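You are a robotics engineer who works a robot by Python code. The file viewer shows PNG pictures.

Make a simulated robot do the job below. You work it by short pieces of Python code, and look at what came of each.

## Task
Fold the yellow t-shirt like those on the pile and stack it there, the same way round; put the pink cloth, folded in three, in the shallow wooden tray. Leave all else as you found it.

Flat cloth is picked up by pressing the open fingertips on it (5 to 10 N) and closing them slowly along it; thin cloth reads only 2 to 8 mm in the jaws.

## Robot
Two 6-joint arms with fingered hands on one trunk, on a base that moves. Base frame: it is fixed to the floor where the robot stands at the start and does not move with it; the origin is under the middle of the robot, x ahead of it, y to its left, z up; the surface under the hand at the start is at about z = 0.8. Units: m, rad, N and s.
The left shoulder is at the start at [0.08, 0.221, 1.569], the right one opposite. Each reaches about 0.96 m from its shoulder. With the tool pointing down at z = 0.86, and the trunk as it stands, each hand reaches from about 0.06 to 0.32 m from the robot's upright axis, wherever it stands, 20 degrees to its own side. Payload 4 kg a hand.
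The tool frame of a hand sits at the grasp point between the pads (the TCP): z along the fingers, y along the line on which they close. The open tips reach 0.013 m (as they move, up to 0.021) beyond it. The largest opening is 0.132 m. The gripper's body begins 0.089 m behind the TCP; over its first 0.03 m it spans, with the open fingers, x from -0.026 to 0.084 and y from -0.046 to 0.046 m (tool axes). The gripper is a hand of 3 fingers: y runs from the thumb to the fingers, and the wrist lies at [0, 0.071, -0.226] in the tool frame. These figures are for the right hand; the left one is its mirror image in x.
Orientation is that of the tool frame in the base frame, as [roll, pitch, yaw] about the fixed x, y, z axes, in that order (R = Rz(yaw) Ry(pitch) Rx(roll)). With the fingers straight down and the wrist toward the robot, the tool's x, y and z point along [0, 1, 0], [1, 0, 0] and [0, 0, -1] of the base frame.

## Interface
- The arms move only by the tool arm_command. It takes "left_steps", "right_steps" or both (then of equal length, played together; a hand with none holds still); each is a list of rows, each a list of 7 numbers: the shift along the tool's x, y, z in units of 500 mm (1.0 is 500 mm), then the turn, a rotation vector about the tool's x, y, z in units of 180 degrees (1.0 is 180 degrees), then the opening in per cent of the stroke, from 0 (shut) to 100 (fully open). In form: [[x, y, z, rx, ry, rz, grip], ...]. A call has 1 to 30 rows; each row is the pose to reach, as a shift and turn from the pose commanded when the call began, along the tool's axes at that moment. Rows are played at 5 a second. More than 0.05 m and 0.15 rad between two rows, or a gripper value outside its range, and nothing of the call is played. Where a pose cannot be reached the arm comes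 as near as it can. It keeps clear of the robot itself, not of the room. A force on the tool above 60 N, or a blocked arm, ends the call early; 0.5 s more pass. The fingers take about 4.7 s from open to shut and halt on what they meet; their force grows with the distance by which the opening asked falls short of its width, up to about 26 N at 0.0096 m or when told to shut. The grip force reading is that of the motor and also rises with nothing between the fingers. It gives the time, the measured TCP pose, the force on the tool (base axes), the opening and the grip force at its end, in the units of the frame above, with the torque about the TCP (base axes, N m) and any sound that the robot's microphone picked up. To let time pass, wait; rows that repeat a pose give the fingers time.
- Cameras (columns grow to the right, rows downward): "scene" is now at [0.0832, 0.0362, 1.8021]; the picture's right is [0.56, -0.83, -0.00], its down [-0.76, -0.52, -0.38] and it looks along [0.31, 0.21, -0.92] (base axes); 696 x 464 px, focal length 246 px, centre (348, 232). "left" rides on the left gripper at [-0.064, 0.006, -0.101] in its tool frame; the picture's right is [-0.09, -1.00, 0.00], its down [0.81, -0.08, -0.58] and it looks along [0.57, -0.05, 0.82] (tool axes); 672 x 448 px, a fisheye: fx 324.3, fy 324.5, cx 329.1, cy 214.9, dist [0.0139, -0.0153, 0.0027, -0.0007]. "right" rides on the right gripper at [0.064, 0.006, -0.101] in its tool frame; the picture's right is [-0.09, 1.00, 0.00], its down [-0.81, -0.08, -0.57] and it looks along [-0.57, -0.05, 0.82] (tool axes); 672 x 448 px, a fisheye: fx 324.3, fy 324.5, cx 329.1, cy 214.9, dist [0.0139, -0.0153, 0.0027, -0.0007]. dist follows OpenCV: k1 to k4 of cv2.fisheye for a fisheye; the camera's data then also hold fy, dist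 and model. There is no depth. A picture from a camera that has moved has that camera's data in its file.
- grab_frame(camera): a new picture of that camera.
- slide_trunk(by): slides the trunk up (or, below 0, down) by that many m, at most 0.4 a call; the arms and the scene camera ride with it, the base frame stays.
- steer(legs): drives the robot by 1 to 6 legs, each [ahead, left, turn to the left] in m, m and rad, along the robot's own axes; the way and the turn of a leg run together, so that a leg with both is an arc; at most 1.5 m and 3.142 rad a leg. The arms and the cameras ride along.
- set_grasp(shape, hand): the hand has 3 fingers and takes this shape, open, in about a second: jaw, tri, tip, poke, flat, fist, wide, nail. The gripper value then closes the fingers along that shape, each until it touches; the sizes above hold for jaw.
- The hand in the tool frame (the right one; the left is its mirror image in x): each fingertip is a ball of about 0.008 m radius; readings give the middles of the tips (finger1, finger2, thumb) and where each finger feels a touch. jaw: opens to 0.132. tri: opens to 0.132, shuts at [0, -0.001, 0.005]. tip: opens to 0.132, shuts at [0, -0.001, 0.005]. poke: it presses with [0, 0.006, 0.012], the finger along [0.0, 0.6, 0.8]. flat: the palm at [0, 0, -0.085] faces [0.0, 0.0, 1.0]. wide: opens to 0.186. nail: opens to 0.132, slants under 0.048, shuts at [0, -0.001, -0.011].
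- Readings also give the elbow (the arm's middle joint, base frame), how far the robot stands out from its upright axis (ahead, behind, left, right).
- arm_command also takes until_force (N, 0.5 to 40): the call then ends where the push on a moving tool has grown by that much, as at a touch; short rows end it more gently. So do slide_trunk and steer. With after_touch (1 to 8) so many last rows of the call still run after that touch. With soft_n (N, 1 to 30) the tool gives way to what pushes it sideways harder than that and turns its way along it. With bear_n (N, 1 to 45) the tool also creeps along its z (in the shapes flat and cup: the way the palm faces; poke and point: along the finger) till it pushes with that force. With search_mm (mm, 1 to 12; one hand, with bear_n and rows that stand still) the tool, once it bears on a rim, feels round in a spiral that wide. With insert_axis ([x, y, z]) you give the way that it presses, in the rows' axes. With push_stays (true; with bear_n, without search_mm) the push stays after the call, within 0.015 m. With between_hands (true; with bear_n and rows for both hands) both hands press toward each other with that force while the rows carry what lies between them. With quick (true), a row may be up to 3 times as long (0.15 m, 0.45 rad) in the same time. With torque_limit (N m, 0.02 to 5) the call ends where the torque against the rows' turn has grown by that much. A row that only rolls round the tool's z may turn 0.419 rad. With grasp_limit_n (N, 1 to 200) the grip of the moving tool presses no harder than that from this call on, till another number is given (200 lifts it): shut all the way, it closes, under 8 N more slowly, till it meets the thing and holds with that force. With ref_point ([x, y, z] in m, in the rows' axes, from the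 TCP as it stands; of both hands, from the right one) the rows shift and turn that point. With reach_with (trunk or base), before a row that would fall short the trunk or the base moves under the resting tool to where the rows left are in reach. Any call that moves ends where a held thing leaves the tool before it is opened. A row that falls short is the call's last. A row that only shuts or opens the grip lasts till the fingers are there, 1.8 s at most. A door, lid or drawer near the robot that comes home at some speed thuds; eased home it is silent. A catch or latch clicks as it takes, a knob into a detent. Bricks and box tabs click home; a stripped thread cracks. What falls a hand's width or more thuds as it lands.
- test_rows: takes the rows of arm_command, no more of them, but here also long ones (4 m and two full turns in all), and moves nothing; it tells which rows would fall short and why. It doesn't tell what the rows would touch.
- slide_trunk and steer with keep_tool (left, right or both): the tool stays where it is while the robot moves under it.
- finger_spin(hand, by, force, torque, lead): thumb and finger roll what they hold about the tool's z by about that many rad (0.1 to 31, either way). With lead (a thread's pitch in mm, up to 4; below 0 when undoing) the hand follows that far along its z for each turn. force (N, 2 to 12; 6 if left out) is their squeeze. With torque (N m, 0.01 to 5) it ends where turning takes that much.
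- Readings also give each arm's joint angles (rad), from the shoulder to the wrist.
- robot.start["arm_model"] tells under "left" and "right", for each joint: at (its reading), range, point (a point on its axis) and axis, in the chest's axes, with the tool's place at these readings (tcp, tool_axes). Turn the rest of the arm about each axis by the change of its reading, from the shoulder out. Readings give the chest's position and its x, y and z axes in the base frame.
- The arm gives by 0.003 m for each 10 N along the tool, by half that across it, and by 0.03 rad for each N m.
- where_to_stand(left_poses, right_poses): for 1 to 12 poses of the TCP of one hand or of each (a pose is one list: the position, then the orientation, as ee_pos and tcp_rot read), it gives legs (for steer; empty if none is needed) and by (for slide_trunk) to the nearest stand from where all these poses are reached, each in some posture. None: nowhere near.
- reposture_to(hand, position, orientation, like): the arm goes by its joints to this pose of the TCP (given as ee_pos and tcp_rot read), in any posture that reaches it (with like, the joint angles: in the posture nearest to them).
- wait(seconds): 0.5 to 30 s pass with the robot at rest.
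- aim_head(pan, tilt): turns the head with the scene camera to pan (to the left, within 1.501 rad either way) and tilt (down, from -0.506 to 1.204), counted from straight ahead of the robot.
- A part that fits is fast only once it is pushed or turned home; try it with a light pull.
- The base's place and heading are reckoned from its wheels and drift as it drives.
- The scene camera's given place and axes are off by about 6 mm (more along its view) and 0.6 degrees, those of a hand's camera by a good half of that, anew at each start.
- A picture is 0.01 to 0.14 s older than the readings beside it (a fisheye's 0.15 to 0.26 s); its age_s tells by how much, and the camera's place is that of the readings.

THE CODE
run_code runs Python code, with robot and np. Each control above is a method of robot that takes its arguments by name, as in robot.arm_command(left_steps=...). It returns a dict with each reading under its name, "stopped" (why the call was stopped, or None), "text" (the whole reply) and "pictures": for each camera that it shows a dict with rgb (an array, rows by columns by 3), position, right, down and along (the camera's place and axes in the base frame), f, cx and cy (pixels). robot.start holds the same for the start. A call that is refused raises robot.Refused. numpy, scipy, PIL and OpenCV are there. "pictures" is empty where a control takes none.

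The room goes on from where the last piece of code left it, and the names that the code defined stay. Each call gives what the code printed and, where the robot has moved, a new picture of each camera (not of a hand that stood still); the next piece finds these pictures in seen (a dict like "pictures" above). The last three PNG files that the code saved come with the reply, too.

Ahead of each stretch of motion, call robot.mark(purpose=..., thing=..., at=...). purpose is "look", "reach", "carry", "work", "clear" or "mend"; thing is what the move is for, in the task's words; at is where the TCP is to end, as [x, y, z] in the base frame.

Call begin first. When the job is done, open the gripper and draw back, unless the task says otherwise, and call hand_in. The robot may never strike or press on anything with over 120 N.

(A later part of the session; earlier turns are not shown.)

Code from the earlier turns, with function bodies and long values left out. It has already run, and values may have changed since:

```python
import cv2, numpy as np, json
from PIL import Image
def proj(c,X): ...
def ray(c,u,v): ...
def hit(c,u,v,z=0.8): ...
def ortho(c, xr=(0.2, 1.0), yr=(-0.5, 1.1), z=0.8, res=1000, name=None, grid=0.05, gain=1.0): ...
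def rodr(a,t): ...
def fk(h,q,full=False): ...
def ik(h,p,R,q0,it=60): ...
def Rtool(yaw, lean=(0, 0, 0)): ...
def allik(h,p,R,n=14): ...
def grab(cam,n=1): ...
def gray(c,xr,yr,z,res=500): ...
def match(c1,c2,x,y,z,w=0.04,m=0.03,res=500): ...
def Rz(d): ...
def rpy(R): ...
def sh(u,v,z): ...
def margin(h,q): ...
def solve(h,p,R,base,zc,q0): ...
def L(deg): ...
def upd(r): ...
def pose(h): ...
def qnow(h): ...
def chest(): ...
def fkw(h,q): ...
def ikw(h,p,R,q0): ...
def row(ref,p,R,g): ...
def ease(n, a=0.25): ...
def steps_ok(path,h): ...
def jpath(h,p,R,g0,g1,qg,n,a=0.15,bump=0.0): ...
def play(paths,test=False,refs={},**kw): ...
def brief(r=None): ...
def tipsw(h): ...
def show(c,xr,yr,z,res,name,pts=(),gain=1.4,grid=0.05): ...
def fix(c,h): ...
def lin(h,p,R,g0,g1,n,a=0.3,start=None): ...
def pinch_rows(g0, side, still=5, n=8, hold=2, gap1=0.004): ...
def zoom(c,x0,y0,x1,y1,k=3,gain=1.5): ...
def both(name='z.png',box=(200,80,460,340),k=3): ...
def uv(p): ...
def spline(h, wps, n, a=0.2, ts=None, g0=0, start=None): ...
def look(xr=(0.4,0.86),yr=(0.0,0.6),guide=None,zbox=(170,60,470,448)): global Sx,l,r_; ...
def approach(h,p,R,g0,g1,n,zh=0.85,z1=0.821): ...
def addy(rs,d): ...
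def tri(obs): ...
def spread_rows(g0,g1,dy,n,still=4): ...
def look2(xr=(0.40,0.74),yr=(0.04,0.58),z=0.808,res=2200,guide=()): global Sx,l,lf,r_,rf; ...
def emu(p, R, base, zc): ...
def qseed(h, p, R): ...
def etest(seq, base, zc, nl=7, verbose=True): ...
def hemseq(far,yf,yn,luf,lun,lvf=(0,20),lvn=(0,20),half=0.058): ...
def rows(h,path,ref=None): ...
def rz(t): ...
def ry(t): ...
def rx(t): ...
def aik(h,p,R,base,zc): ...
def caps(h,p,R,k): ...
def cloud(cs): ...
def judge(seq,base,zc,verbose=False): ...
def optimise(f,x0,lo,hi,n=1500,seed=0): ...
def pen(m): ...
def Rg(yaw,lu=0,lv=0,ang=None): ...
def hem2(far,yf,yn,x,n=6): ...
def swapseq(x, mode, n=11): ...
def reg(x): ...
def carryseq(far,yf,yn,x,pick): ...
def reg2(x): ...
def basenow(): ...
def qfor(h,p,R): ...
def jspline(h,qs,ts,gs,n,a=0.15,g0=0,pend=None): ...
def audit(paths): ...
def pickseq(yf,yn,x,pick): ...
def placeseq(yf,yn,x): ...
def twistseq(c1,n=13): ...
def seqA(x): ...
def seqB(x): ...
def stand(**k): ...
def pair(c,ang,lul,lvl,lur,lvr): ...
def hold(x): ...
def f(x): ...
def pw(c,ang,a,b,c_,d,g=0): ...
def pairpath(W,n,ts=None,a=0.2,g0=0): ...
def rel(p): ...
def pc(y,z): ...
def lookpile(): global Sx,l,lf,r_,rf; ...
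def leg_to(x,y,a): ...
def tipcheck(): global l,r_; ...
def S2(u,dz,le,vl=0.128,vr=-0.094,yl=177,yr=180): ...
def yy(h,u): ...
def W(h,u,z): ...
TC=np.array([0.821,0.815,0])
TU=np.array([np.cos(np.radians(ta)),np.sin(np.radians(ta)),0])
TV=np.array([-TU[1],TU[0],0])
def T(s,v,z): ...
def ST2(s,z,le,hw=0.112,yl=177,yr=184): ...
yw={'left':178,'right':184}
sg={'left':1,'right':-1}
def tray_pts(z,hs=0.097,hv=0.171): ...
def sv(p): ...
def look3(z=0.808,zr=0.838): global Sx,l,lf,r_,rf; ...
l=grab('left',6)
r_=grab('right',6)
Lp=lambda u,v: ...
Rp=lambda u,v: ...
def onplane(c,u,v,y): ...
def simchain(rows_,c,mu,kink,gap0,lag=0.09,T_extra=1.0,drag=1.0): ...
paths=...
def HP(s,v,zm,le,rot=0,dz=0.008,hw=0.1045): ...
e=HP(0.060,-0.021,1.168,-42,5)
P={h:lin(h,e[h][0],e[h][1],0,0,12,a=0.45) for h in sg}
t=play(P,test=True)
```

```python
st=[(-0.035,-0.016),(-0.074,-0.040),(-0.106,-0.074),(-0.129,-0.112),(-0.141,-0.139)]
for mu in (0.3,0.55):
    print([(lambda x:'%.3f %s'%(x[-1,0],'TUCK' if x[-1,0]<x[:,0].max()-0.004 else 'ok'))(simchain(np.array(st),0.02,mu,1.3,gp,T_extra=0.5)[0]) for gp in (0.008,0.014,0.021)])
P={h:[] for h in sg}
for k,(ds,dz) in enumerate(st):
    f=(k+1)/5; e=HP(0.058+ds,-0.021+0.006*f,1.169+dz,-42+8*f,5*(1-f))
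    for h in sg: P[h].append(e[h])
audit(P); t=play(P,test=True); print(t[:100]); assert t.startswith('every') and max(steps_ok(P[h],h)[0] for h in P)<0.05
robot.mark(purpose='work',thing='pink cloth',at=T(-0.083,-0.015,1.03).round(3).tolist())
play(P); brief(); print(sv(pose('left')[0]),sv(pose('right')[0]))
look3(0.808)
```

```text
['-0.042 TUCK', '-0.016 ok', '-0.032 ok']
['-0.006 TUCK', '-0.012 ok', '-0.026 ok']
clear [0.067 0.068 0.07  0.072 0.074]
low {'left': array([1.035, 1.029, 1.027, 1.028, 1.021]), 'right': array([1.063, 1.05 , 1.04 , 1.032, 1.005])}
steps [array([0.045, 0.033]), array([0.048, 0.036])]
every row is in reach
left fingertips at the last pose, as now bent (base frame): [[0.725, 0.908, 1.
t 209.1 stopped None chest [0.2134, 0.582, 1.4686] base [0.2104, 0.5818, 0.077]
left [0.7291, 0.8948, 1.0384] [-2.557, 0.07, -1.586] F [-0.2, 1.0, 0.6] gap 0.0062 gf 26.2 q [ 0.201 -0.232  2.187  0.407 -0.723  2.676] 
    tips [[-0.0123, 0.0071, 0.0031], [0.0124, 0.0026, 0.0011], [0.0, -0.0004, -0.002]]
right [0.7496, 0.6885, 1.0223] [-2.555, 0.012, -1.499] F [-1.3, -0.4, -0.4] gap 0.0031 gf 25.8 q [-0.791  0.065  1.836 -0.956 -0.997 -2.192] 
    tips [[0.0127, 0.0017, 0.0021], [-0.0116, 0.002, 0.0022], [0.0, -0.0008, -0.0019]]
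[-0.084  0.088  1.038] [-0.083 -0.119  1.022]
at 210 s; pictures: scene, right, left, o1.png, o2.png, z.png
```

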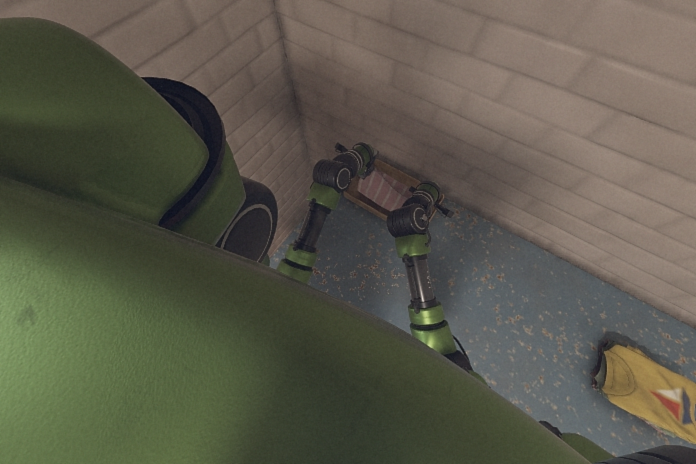

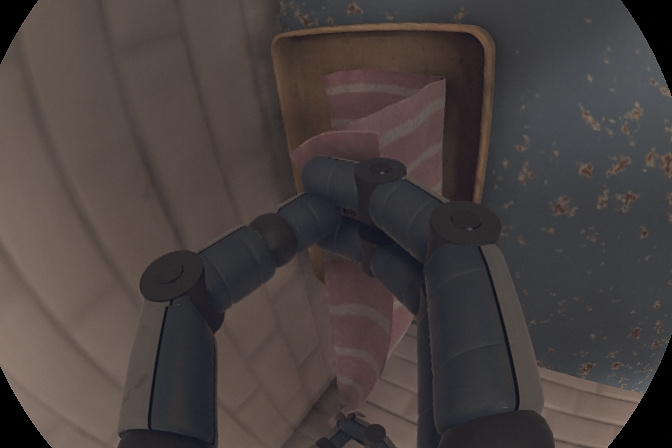

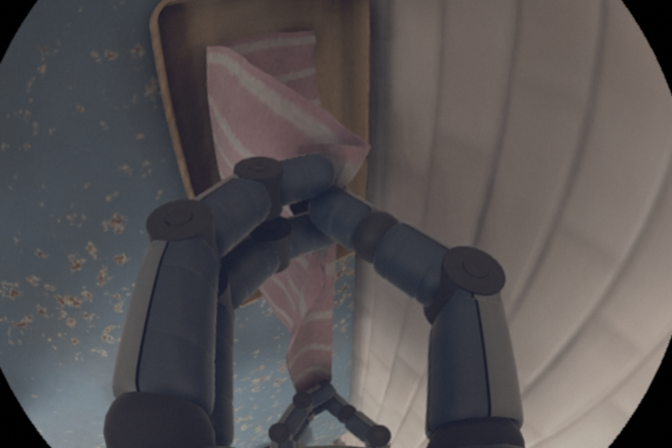

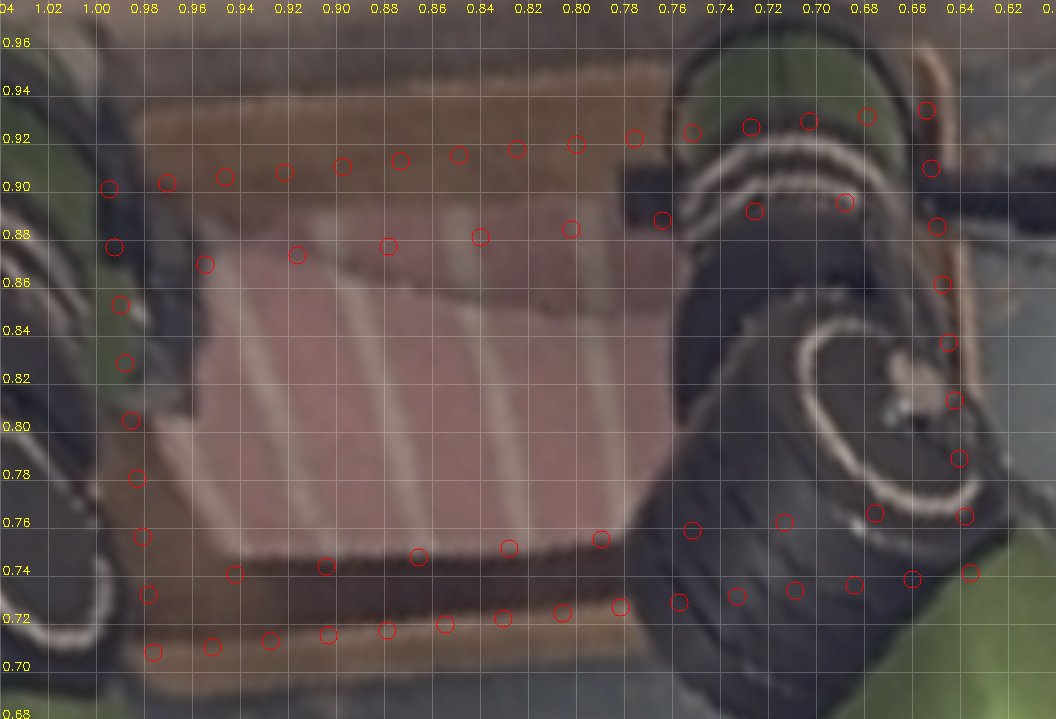

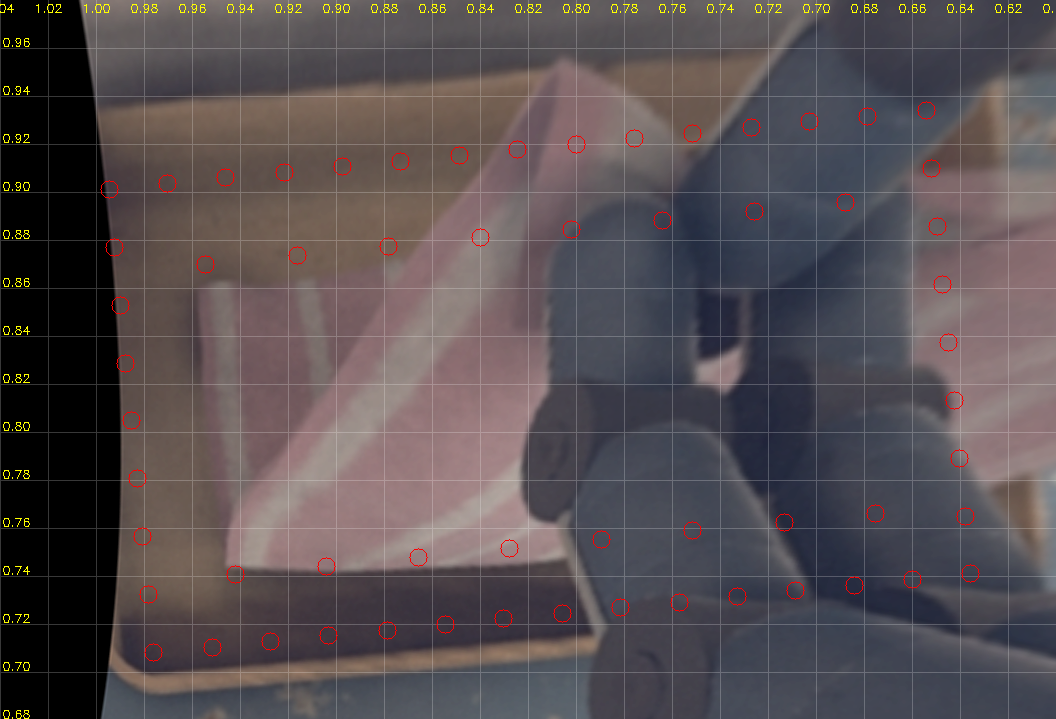

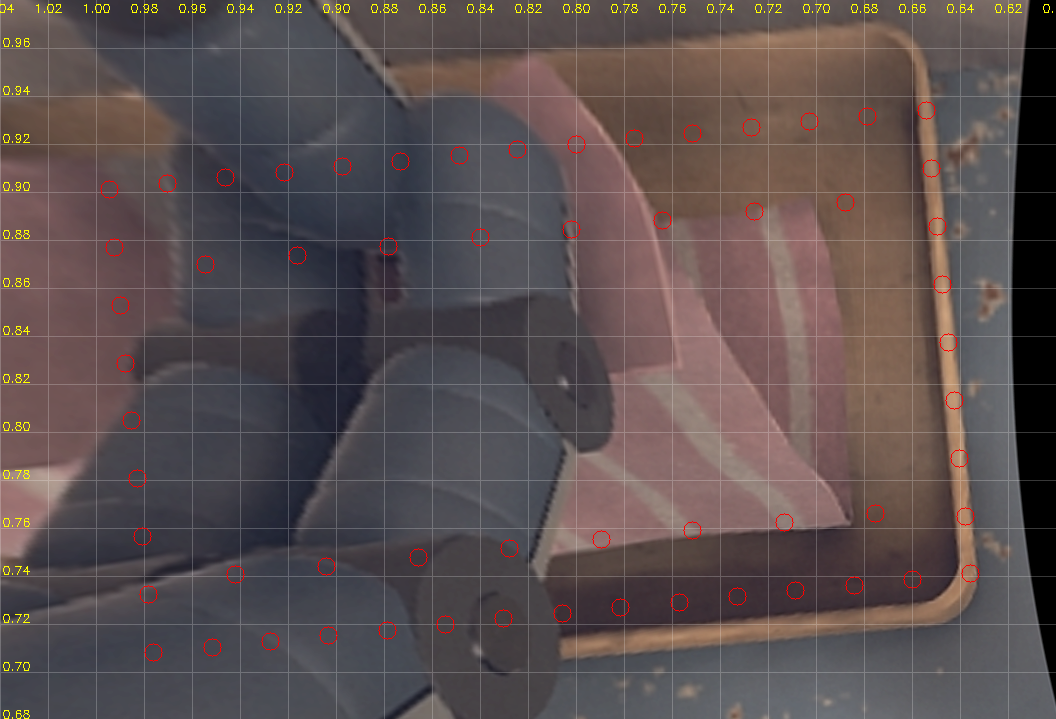

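```python
W2=[HP(-0.022,-0.009,0.960,-29),HP(0.050,-0.003,0.899,-22)]
P={h:spline(h,[w[h] for w in W2],11,a=0.3) for h in sg}
audit(P); t=play(P,test=True); print(t[:100]); assert t.startswith('every')
for h in sg:
    p,R,g=P[h][-1]; b,zc=basenow(); A,ra=cloud(caps(h,p,R,aik(h,p,R,b,zc))); print(h,'farthest s',(((A-TC)@TU)+ra).max().round(3))
robot.mark(purpose='work',thing='pink cloth',at=T(0.05,-0.003,0.899).round(3).tolist())
play(P); brief(); print(sv(pose('left')[0]),sv(pose('right')[0]))
look3(0.812)
```

```text
clear [0.072 0.073 0.074 0.075 0.076 0.076 0.076 0.077 0.077 0.078 0.078]
low {'left': array([1.018, 1.01 , 0.995, 0.977, 0.96 , 0.943, 0.927, 0.911, 0.9  , 0.893, 0.891]), 'right': array([1.003, 0.994, 0.98 , 0.962, 0.944, 0.927, 0.911, 0.896, 0.884, 0.878, 0.875])}
steps [array([0.024, 0.032]), array([0.024, 0.032])]
every row is in reach
left fingertips at the last pose, as now bent (base frame): [[0.856, 0.934, 0.
left farthest s 0.093
right farthest s 0.093
t 213.2 stopped None chest [0.2151, 0.5824, 1.4685] base [0.2104, 0.5818, 0.077]
left [0.8617, 0.9215, 0.9074] [-2.752, 0.048, -1.593] F [-1.2, 0.0, 1.3] gap 0.0062 gf 25.9 q [ 0.161  0.18   1.457  0.386 -0.592  2.648] 
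    tips [[-0.0123, 0.0071, 0.0031], [0.0124, 0.0026, 0.0011], [0.0, -0.0004, -0.002]]
right [0.8806, 0.7138, 0.892] [-2.759, 0.011, -1.503] F [-1.9, 0.2, -0.1] gap 0.0031 gf 26.5 q [-0.588  0.456  1.016 -0.902 -0.686 -2.044] 
    tips [[0.0127, 0.0017, 0.0021], [-0.0116, 0.002, 0.0022], [0.0, -0.0008, -0.0019]]
[0.051 0.102 0.907] [ 0.05  -0.106  0.892]
at 213 s; pictures: scene, right, left, o1.png, o2.png, z.png
```

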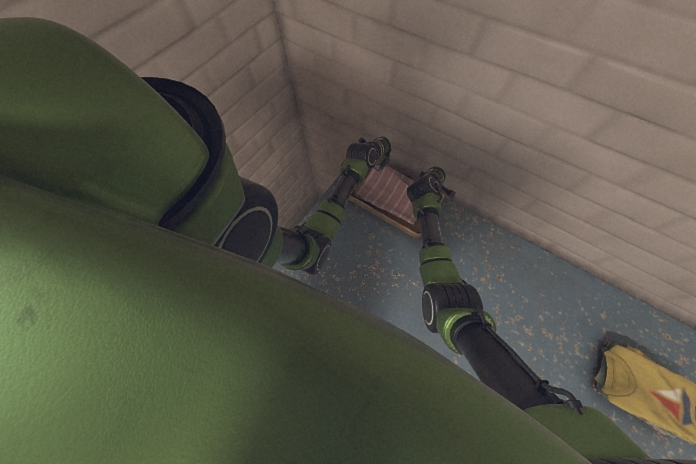

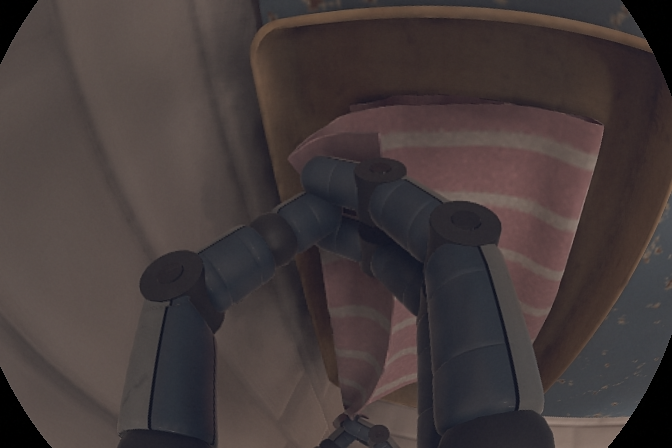

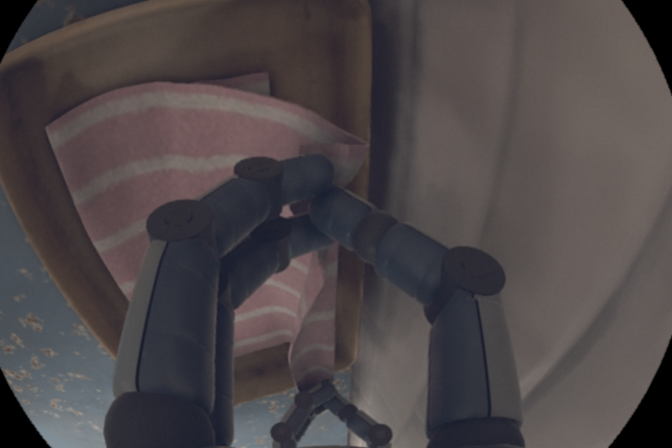

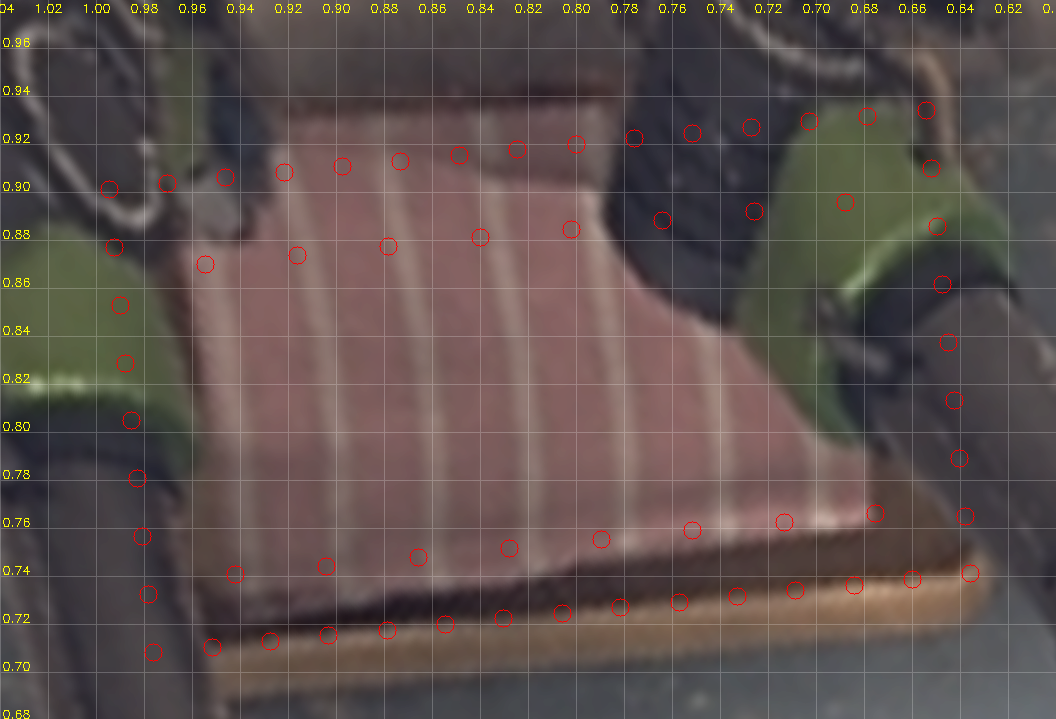

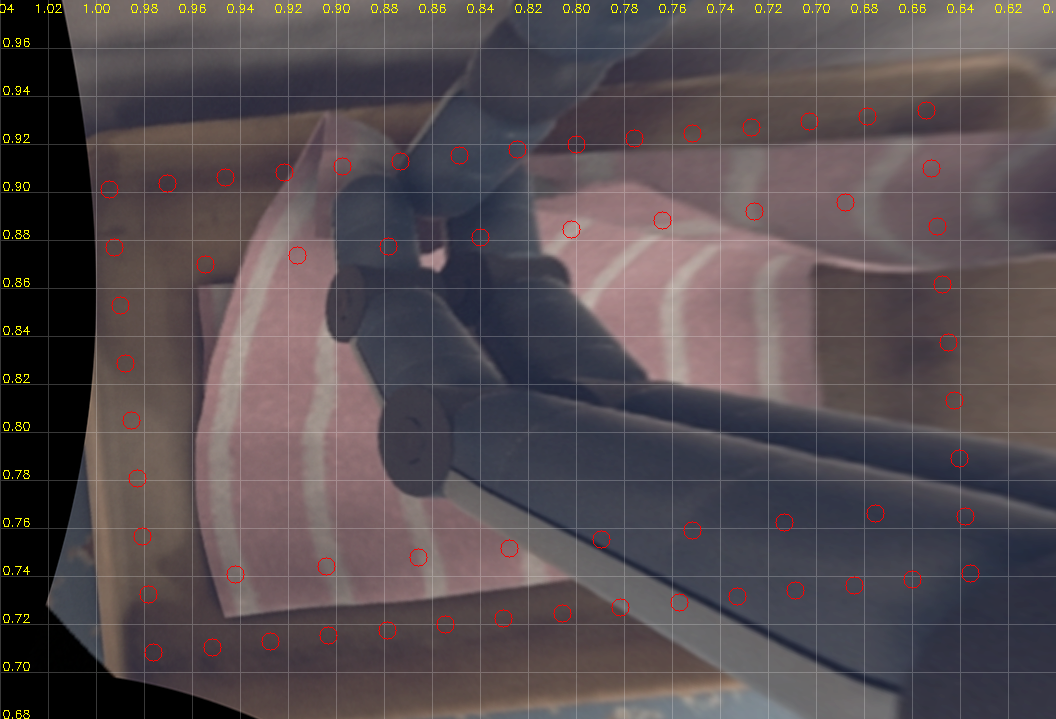

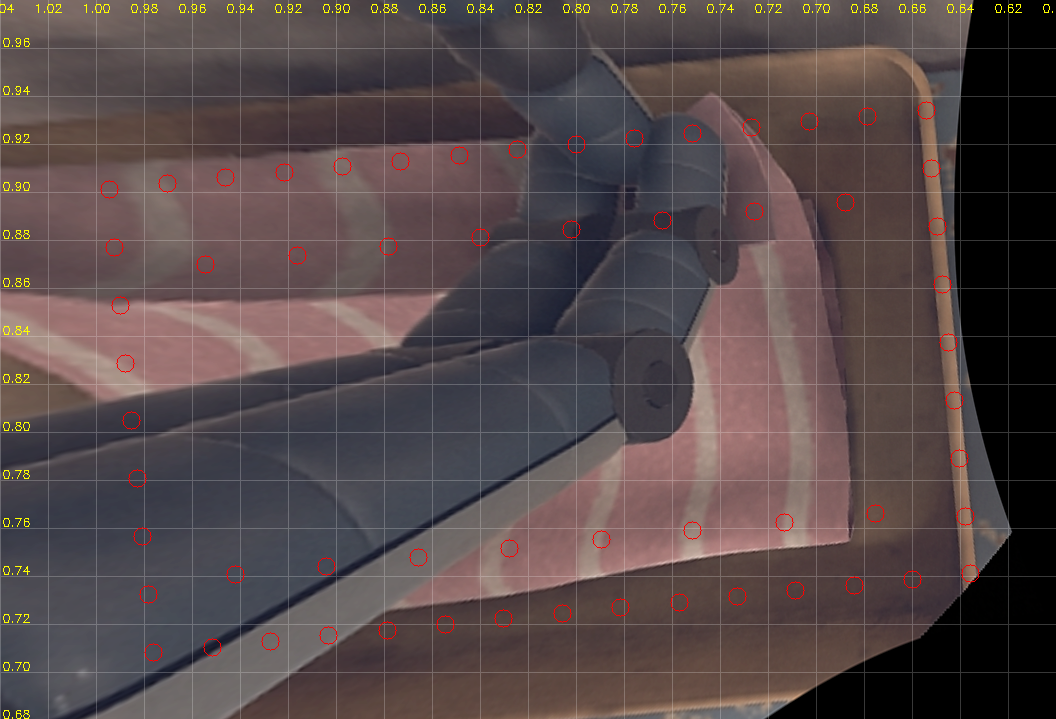

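```python
def HP2(sl,zl,sr,zr,v,le,g=0,hw=0.1045): return {'left':(T(sl,v+hw,zl),Rtool(yw['left'],TV*le),g),'right':(T(sr,v-hw,zr),Rtool(yw['right'],TV*le),g)}
W3=[HP2(0.014,0.868,0.020,0.860,0.002,-14),HP2(-0.022,0.837,-0.008,0.836,0.006,-6)]
P={h:spline(h,[w[h] for w in W3],8,a=0.3) for h in sg}
audit(P); t=play(P,test=True); print(t[:100]); assert t.startswith('every')
robot.mark(purpose='work',thing='pink cloth',at=T(-0.015,0.006,0.836).round(3).tolist())
play(P); brief(); print(sv(pose('left')[0]),sv(pose('right')[0]))
look3(0.816)
```

```text
clear [0.076 0.076 0.074 0.073 0.072 0.07  0.07  0.069]
low {'left': array([0.888, 0.879, 0.866, 0.853, 0.841, 0.831, 0.825, 0.823]), 'right': array([0.874, 0.866, 0.855, 0.845, 0.836, 0.828, 0.824, 0.822])}
steps [array([0.019, 0.053]), array([0.015, 0.05 ])]
every row is in reach
left fingertips at the last pose, as now bent (base frame): [[0.782, 0.935, 0.
t 215.1 stopped None chest [0.2148, 0.5824, 1.4686] base [0.2104, 0.5818, 0.077]
left [0.7878, 0.9226, 0.8375] [-3.044, 0.016, -1.604] F [0.3, -1.1, 1.1] gap 0.0062 gf 27.4 q [ 0.182  0.152  1.393  0.284 -0.785  2.716] 
    tips [[-0.0123, 0.0071, 0.0031], [0.0124, 0.0026, 0.0011], [0.0, -0.0004, -0.002]]
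right [0.8227, 0.716, 0.8358] [-3.033, 0.005, -1.499] F [-0.6, 0.6, 0.5] gap 0.0027 gf 26.0 q [-0.602  0.485  0.899 -0.628 -0.778 -2.21 ] 
    tips [[0.0127, 0.0017, 0.0021], [-0.0116, 0.002, 0.0022], [0.0, -0.0008, -0.0019]]
[-0.023  0.11   0.838] [-0.008 -0.099  0.836]
at 215 s; pictures: scene, right, left, o1.png, o2.png, z.png
```

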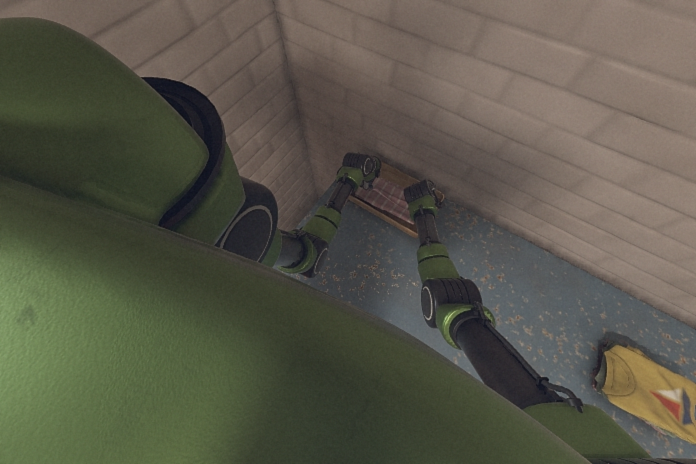

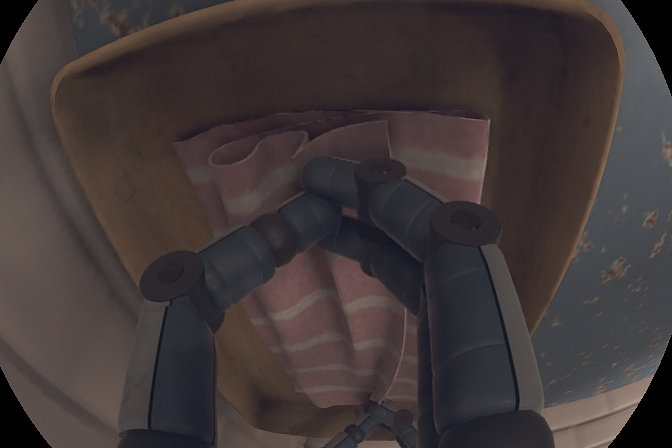

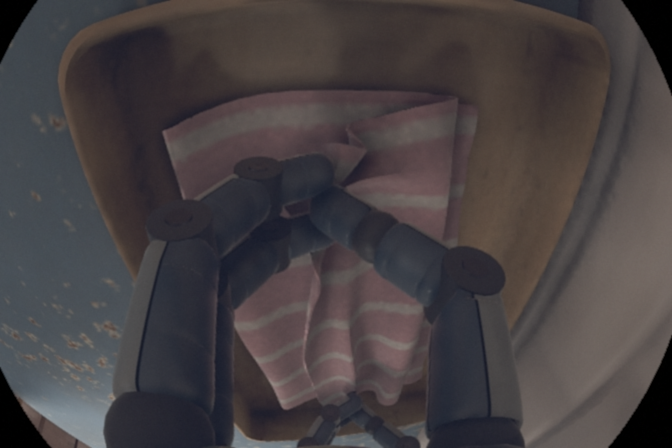

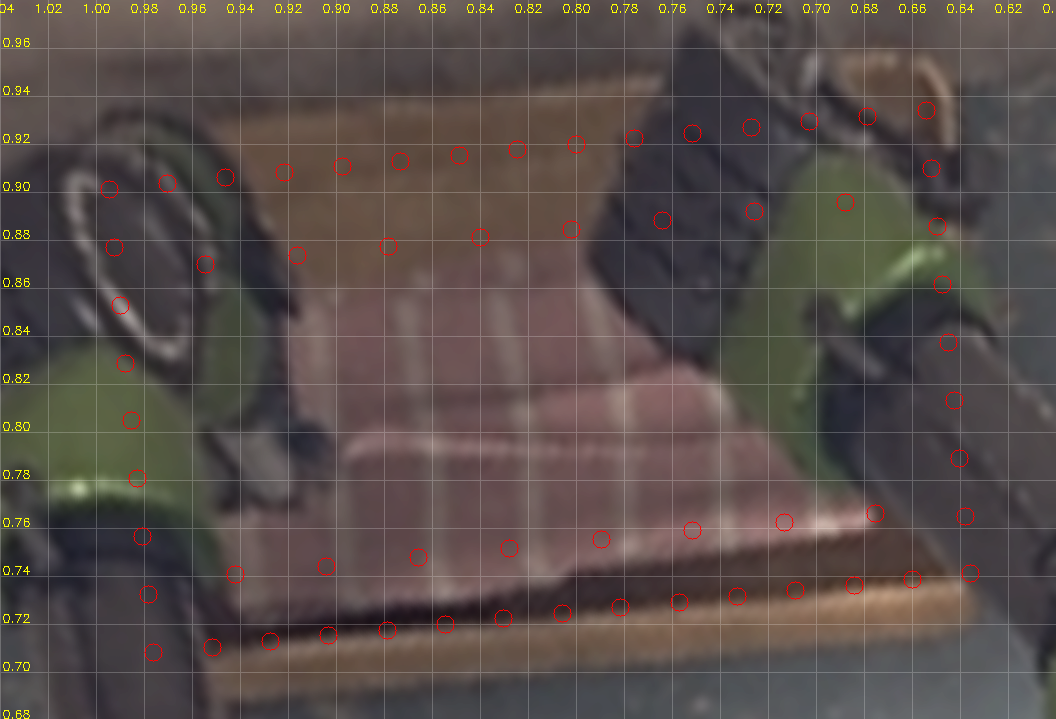

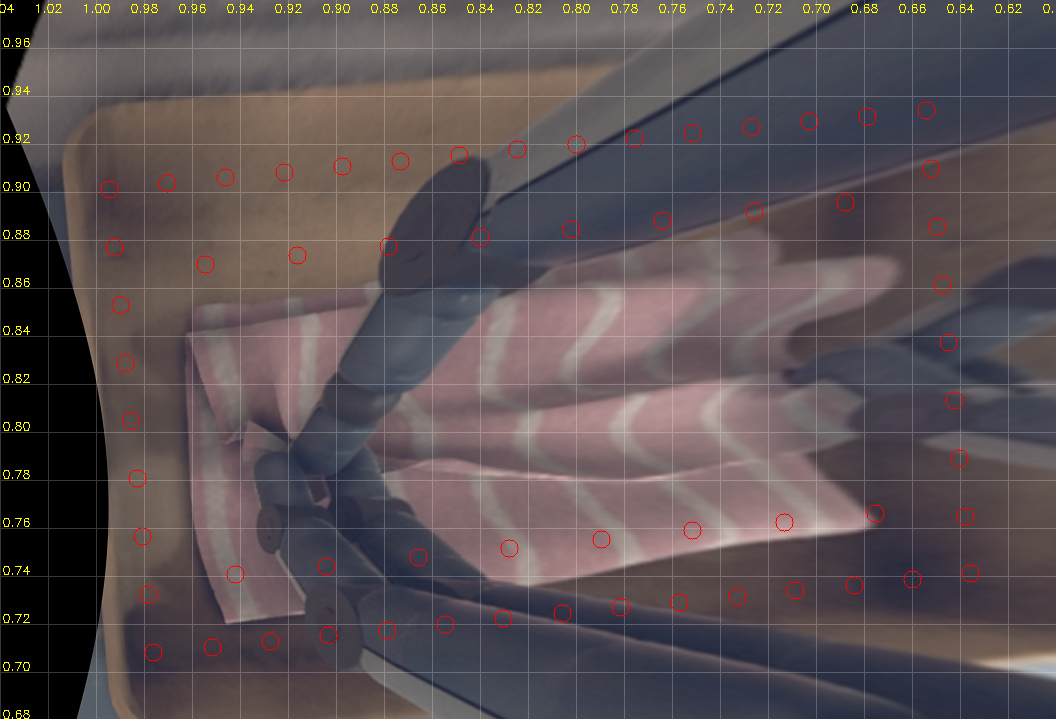

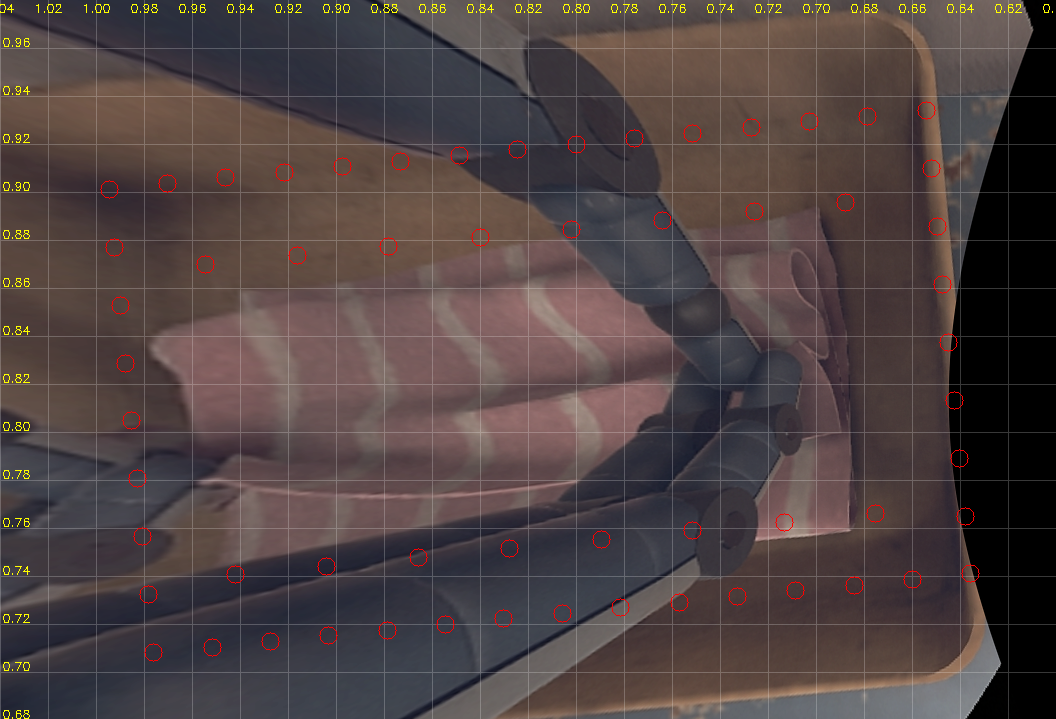

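```python
seq=[(-0.028,0.837,-0.014,0.836,-5,0),(-0.035,0.837,-0.022,0.836,-3,0),(-0.040,0.836,-0.027,0.835,-1,0),(-0.041,0.836,-0.029,0.835,0,5),(-0.042,0.836,-0.030,0.835,0,10),(-0.043,0.836,-0.032,0.835,0,15),(-0.044,0.837,-0.034,0.836,0,20),(-0.045,0.841,-0.036,0.840,0,24),(-0.046,0.851,-0.038,0.850,0,28),(-0.048,0.867,-0.042,0.866,-1,32),(-0.052,0.887,-0.048,0.886,-3,36),(-0.058,0.906,-0.055,0.905,-6,40),(-0.064,0.920,-0.062,0.919,-9,44),(-0.067,0.926,-0.066,0.925,-10,46)]
P={h:[HP2(a,b_,c,d,0.006,le,g)[h] for a,b_,c,d,le,g in seq] for h in sg}
audit(P); t=play(P,test=True); print(t[:100]); assert t.startswith('every')
robot.mark(purpose='work',thing='pink cloth',at=T(-0.035,0.006,0.836).round(3).tolist())
play({h:P[h][:3] for h in P}); brief()
robot.mark(purpose='clear',thing='pink cloth',at=T(-0.066,0.006,0.925).round(3).tolist())
play({h:P[h][3:] for h in P}); brief(); print(sv(pose('left')[0]),sv(pose('right')[0]))
look3(0.818)
```

```text
clear [0.069 0.068 0.067 0.067 0.067 0.067 0.067 0.067 0.066 0.066 0.066 0.066 0.067 0.067]
low {'left': array([0.823, 0.824, 0.823, 0.823, 0.823, 0.823, 0.824, 0.828, 0.838, 0.853, 0.872, 0.889, 0.901, 0.906]), 'right': array([0.822, 0.823, 0.822, 0.822, 0.822, 0.822, 0.823, 0.827, 0.837, 0.852, 0.871, 0.888, 0.9  , 0.905])}
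steps [array([0.02 , 0.052]), array([0.021, 0.052])]
every row is in reach
left fingertips at the last pose, as now bent (base frame): [[0.738, 0.931, 0.
t 216.2 stopped None chest [0.2151, 0.5825, 1.4685] base [0.2104, 0.5818, 0.077]
left [0.7709, 0.9211, 0.8361] [-3.122, -0.004, -1.604] F [0.0, -0.2, 0.0] gap 0.0062 gf 25.6 q [ 0.187  0.152  1.407  0.258 -0.88   2.745] 
    tips [[-0.0123, 0.0071, 0.0031], [0.0124, 0.0026, 0.0011], [0.0, -0.0004, -0.002]]
right [0.8036, 0.7144, 0.8347] [-3.126, -0.005, -1.499] F [0.4, 0.8, 0.6] gap 0.0027 gf 26.2 q [-0.604  0.485  0.92  -0.525 -0.86  -2.292] 
    tips [[0.0127, 0.0017, 0.0021], [-0.0116, 0.002, 0.0022], [0.0, -0.0008, -0.0019]]
t 218.8 stopped None chest [0.2142, 0.5822, 1.4685] base [0.2104, 0.5818, 0.077]
left [0.7441, 0.9186, 0.926] [-2.974, 0.028, -1.606] F [-0.5, 0.3, 0.4] gap 0.0601 gf 0.0 q [ 0.208 -0.005  1.815  0.276 -0.983  2.749] 
    tips [[-0.0127, 0.0379, 0.0049], [0.0125, 0.038, 0.0045], [-0.001, -0.04, 0.0037]]
right [0.7647, 0.7095, 0.9254] [-2.967, 0.01, -1.506] F [-0.7, -0.8, -0.3] gap 0.0597 gf 0.0 q [-0.684  0.265  1.473 -0.59  -1.075 -2.33 ] 
    tips [[0.0128, 0.0382, 0.0049], [-0.0117, 0.0385, 0.0047], [-0.0002, -0.0388, 0.004]]
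[-0.067  0.11   0.926] [-0.066 -0.1    0.925]
at 219 s; pictures: scene, right, left, o1.png, o2.png, z.png
```

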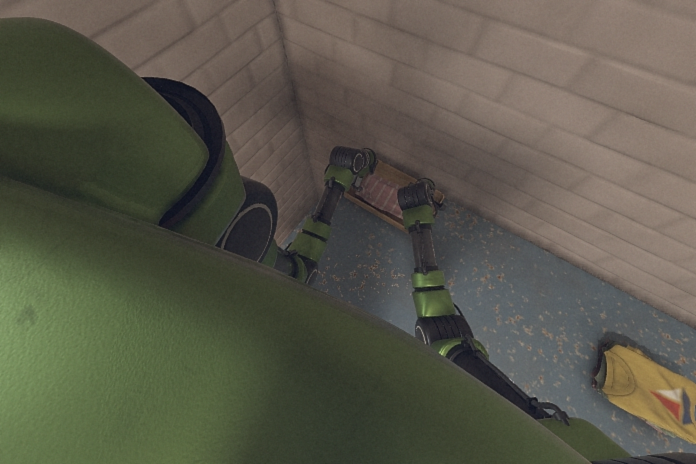

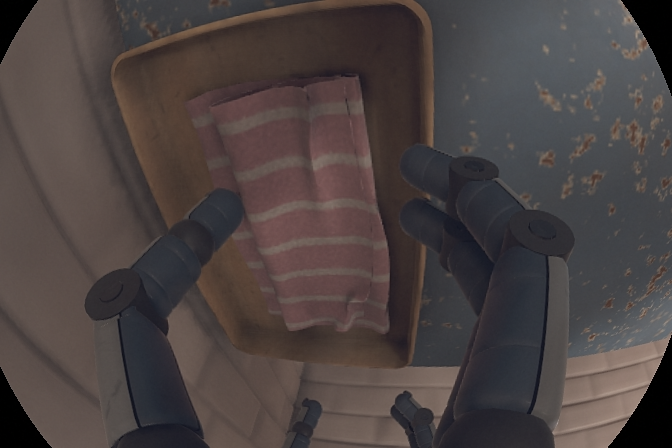

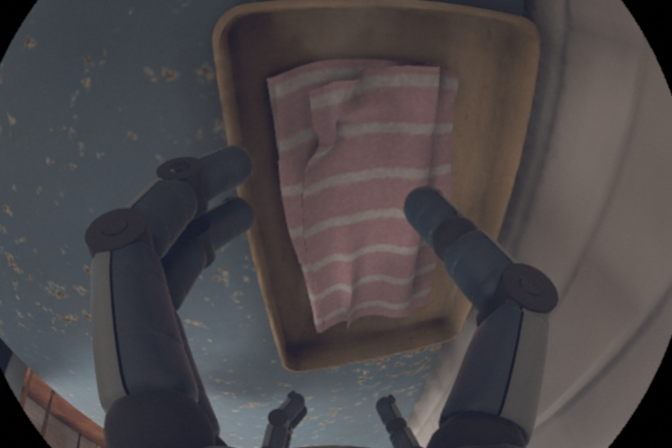

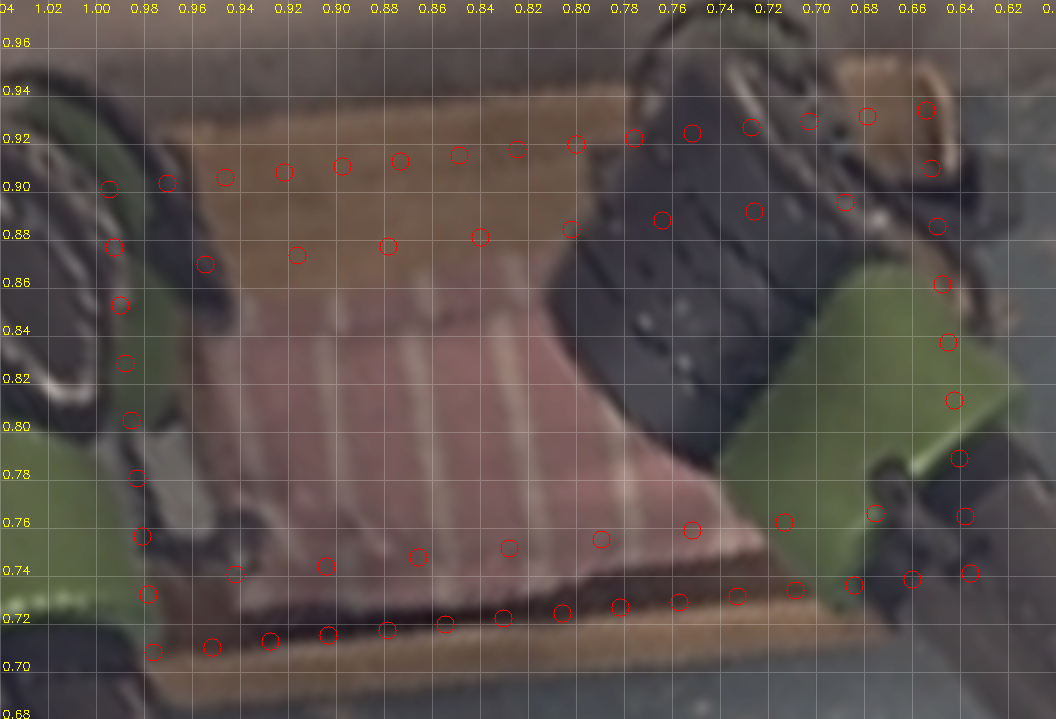

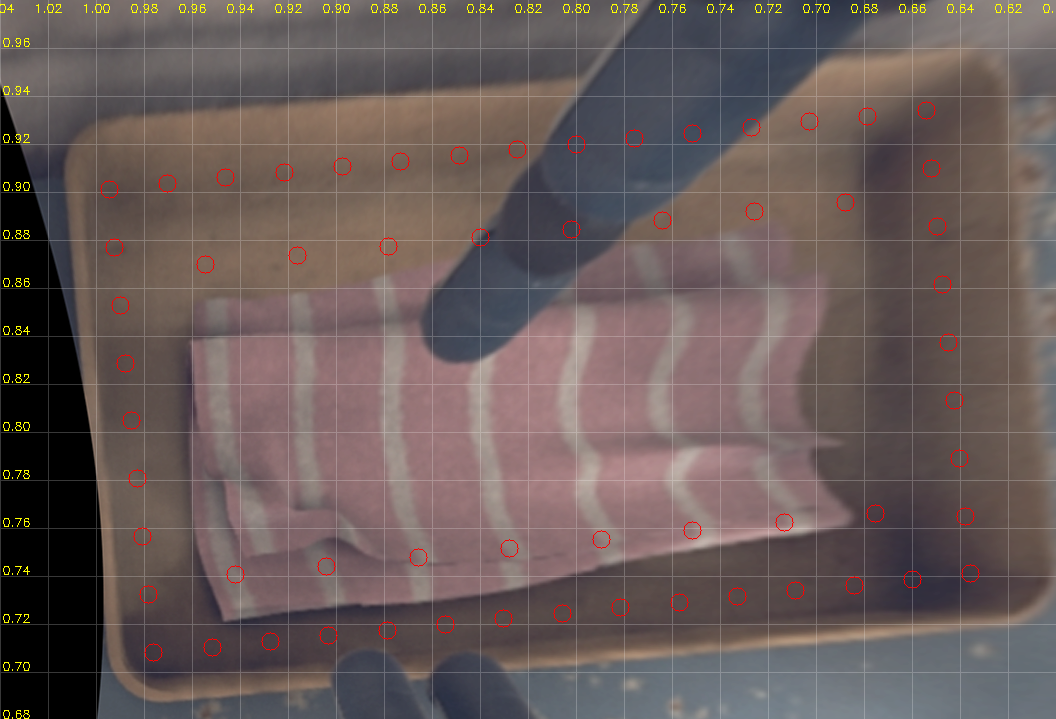

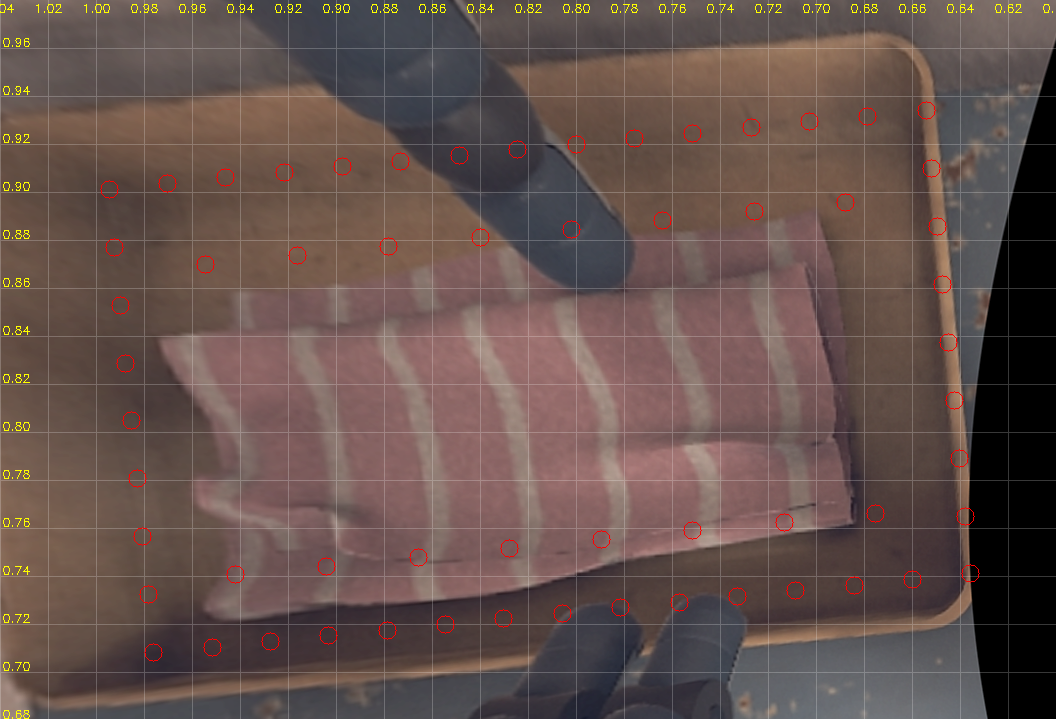

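```python
l=grab('left',8); r_=grab('right',8); Sx=grab('scene',8); lf,rf=fix(l,'left'),fix(r_,'right')
Image.fromarray(l['rgb']).crop((250,45,480,350)).resize((920,1220),Image.BICUBIC).point(lambda v:min(255,max(0,(v-25)*2.6))).save('o1.png')
Image.fromarray(r_['rgb']).crop((175,55,405,350)).resize((920,1180),Image.BICUBIC).point(lambda v:min(255,max(0,(v-25)*2.6))).save('o2.png')
```

```text
at 219 s; pictures: o1.png, o2.png
```

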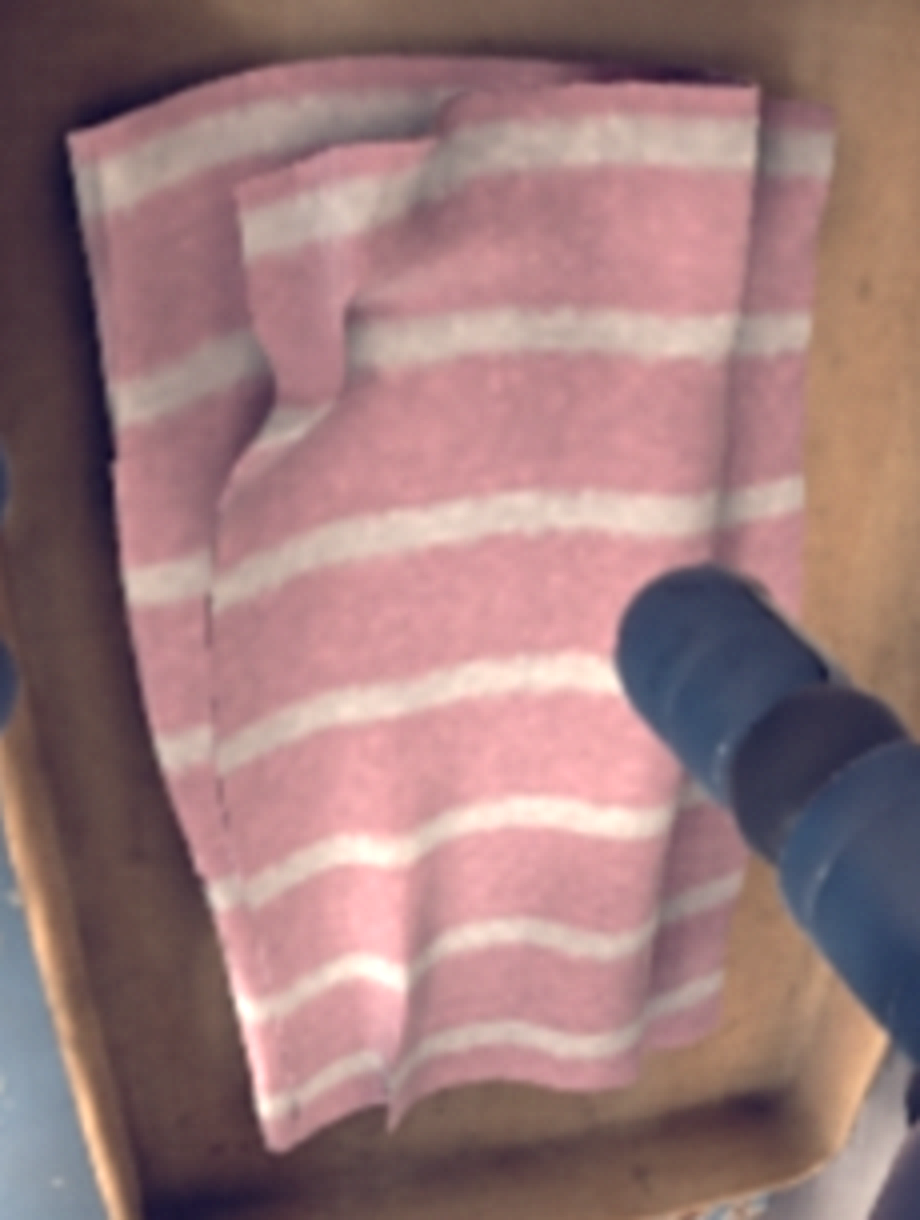

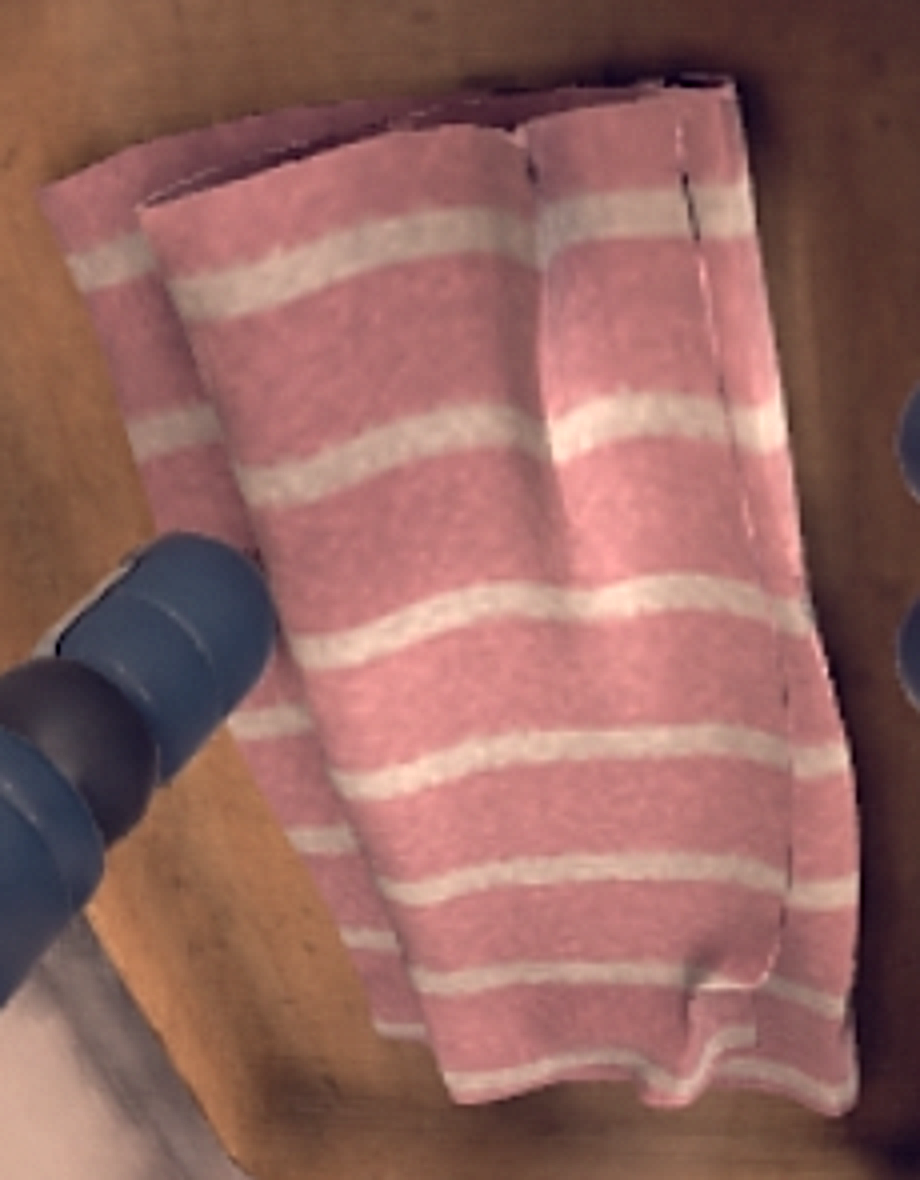

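```python
Lp=lambda u,v:(lf,250+u/4-0.5,45+v/4-0.5); Rp=lambda u,v:(rf,175+u/4-0.5,55+v/4-0.5)
for n,a,b_ in [('ridge R',(392,1130),(520,133)),('ridge L',(437,138),(665,1108)),('hinge2 L',(757,87),(460,1103)),('hinge2 R',(638,1080),(140,208)),('hinge1 L',(70,132),(848,1112)),('hinge1 R',(278,1152),(735,85)),('free1 L',(835,105),(378,1036)),('free1 R',(720,1030),(42,188)),('free3 L',(238,185),(755,1048)),('mid top',(222,757),(787,755)),('mid hinge1',(162,753),(850,760))]:
    X,e=tri([Lp(*a),Rp(*b_)]); print(n,sv(X),e)
```

```text
ridge R [-0.037 -0.119  0.82 ] [[0.6, 0.1], [1.0, -0.1]]
ridge L [-0.032  0.137  0.826] [[-3.7, -0.1], [-2.1, 0.3]]
hinge2 L [0.027 0.144 0.825] [[0.3, 0.0], [0.1, -0.0]]
hinge2 R [ 0.034 -0.116  0.823] [[1.1, 0.3], [1.6, -0.4]]
hinge1 L [-0.085  0.142  0.821] [[1.6, -0.1], [0.9, 0.1]]
hinge1 R [-0.07  -0.124  0.818] [[-1.0, 0.1], [-1.7, 0.1]]
free1 L [0.055 0.139 0.807] [[2.0, 0.4], [1.2, -0.4]]
free1 R [ 0.065 -0.12   0.808] [[0.5, 0.2], [0.8, -0.2]]
free3 L [-0.059  0.128  0.81 ] [[1.3, -0.0], [0.8, 0.0]]
mid top [-0.072  0.014  0.816] [[0.4, 0.0], [0.3, 0.0]]
mid hinge1 [-0.084  0.017  0.815] [[-0.4, 0.1], [-0.4, 0.0]]
at 219 s; pictures: none, as the robot has not moved
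```

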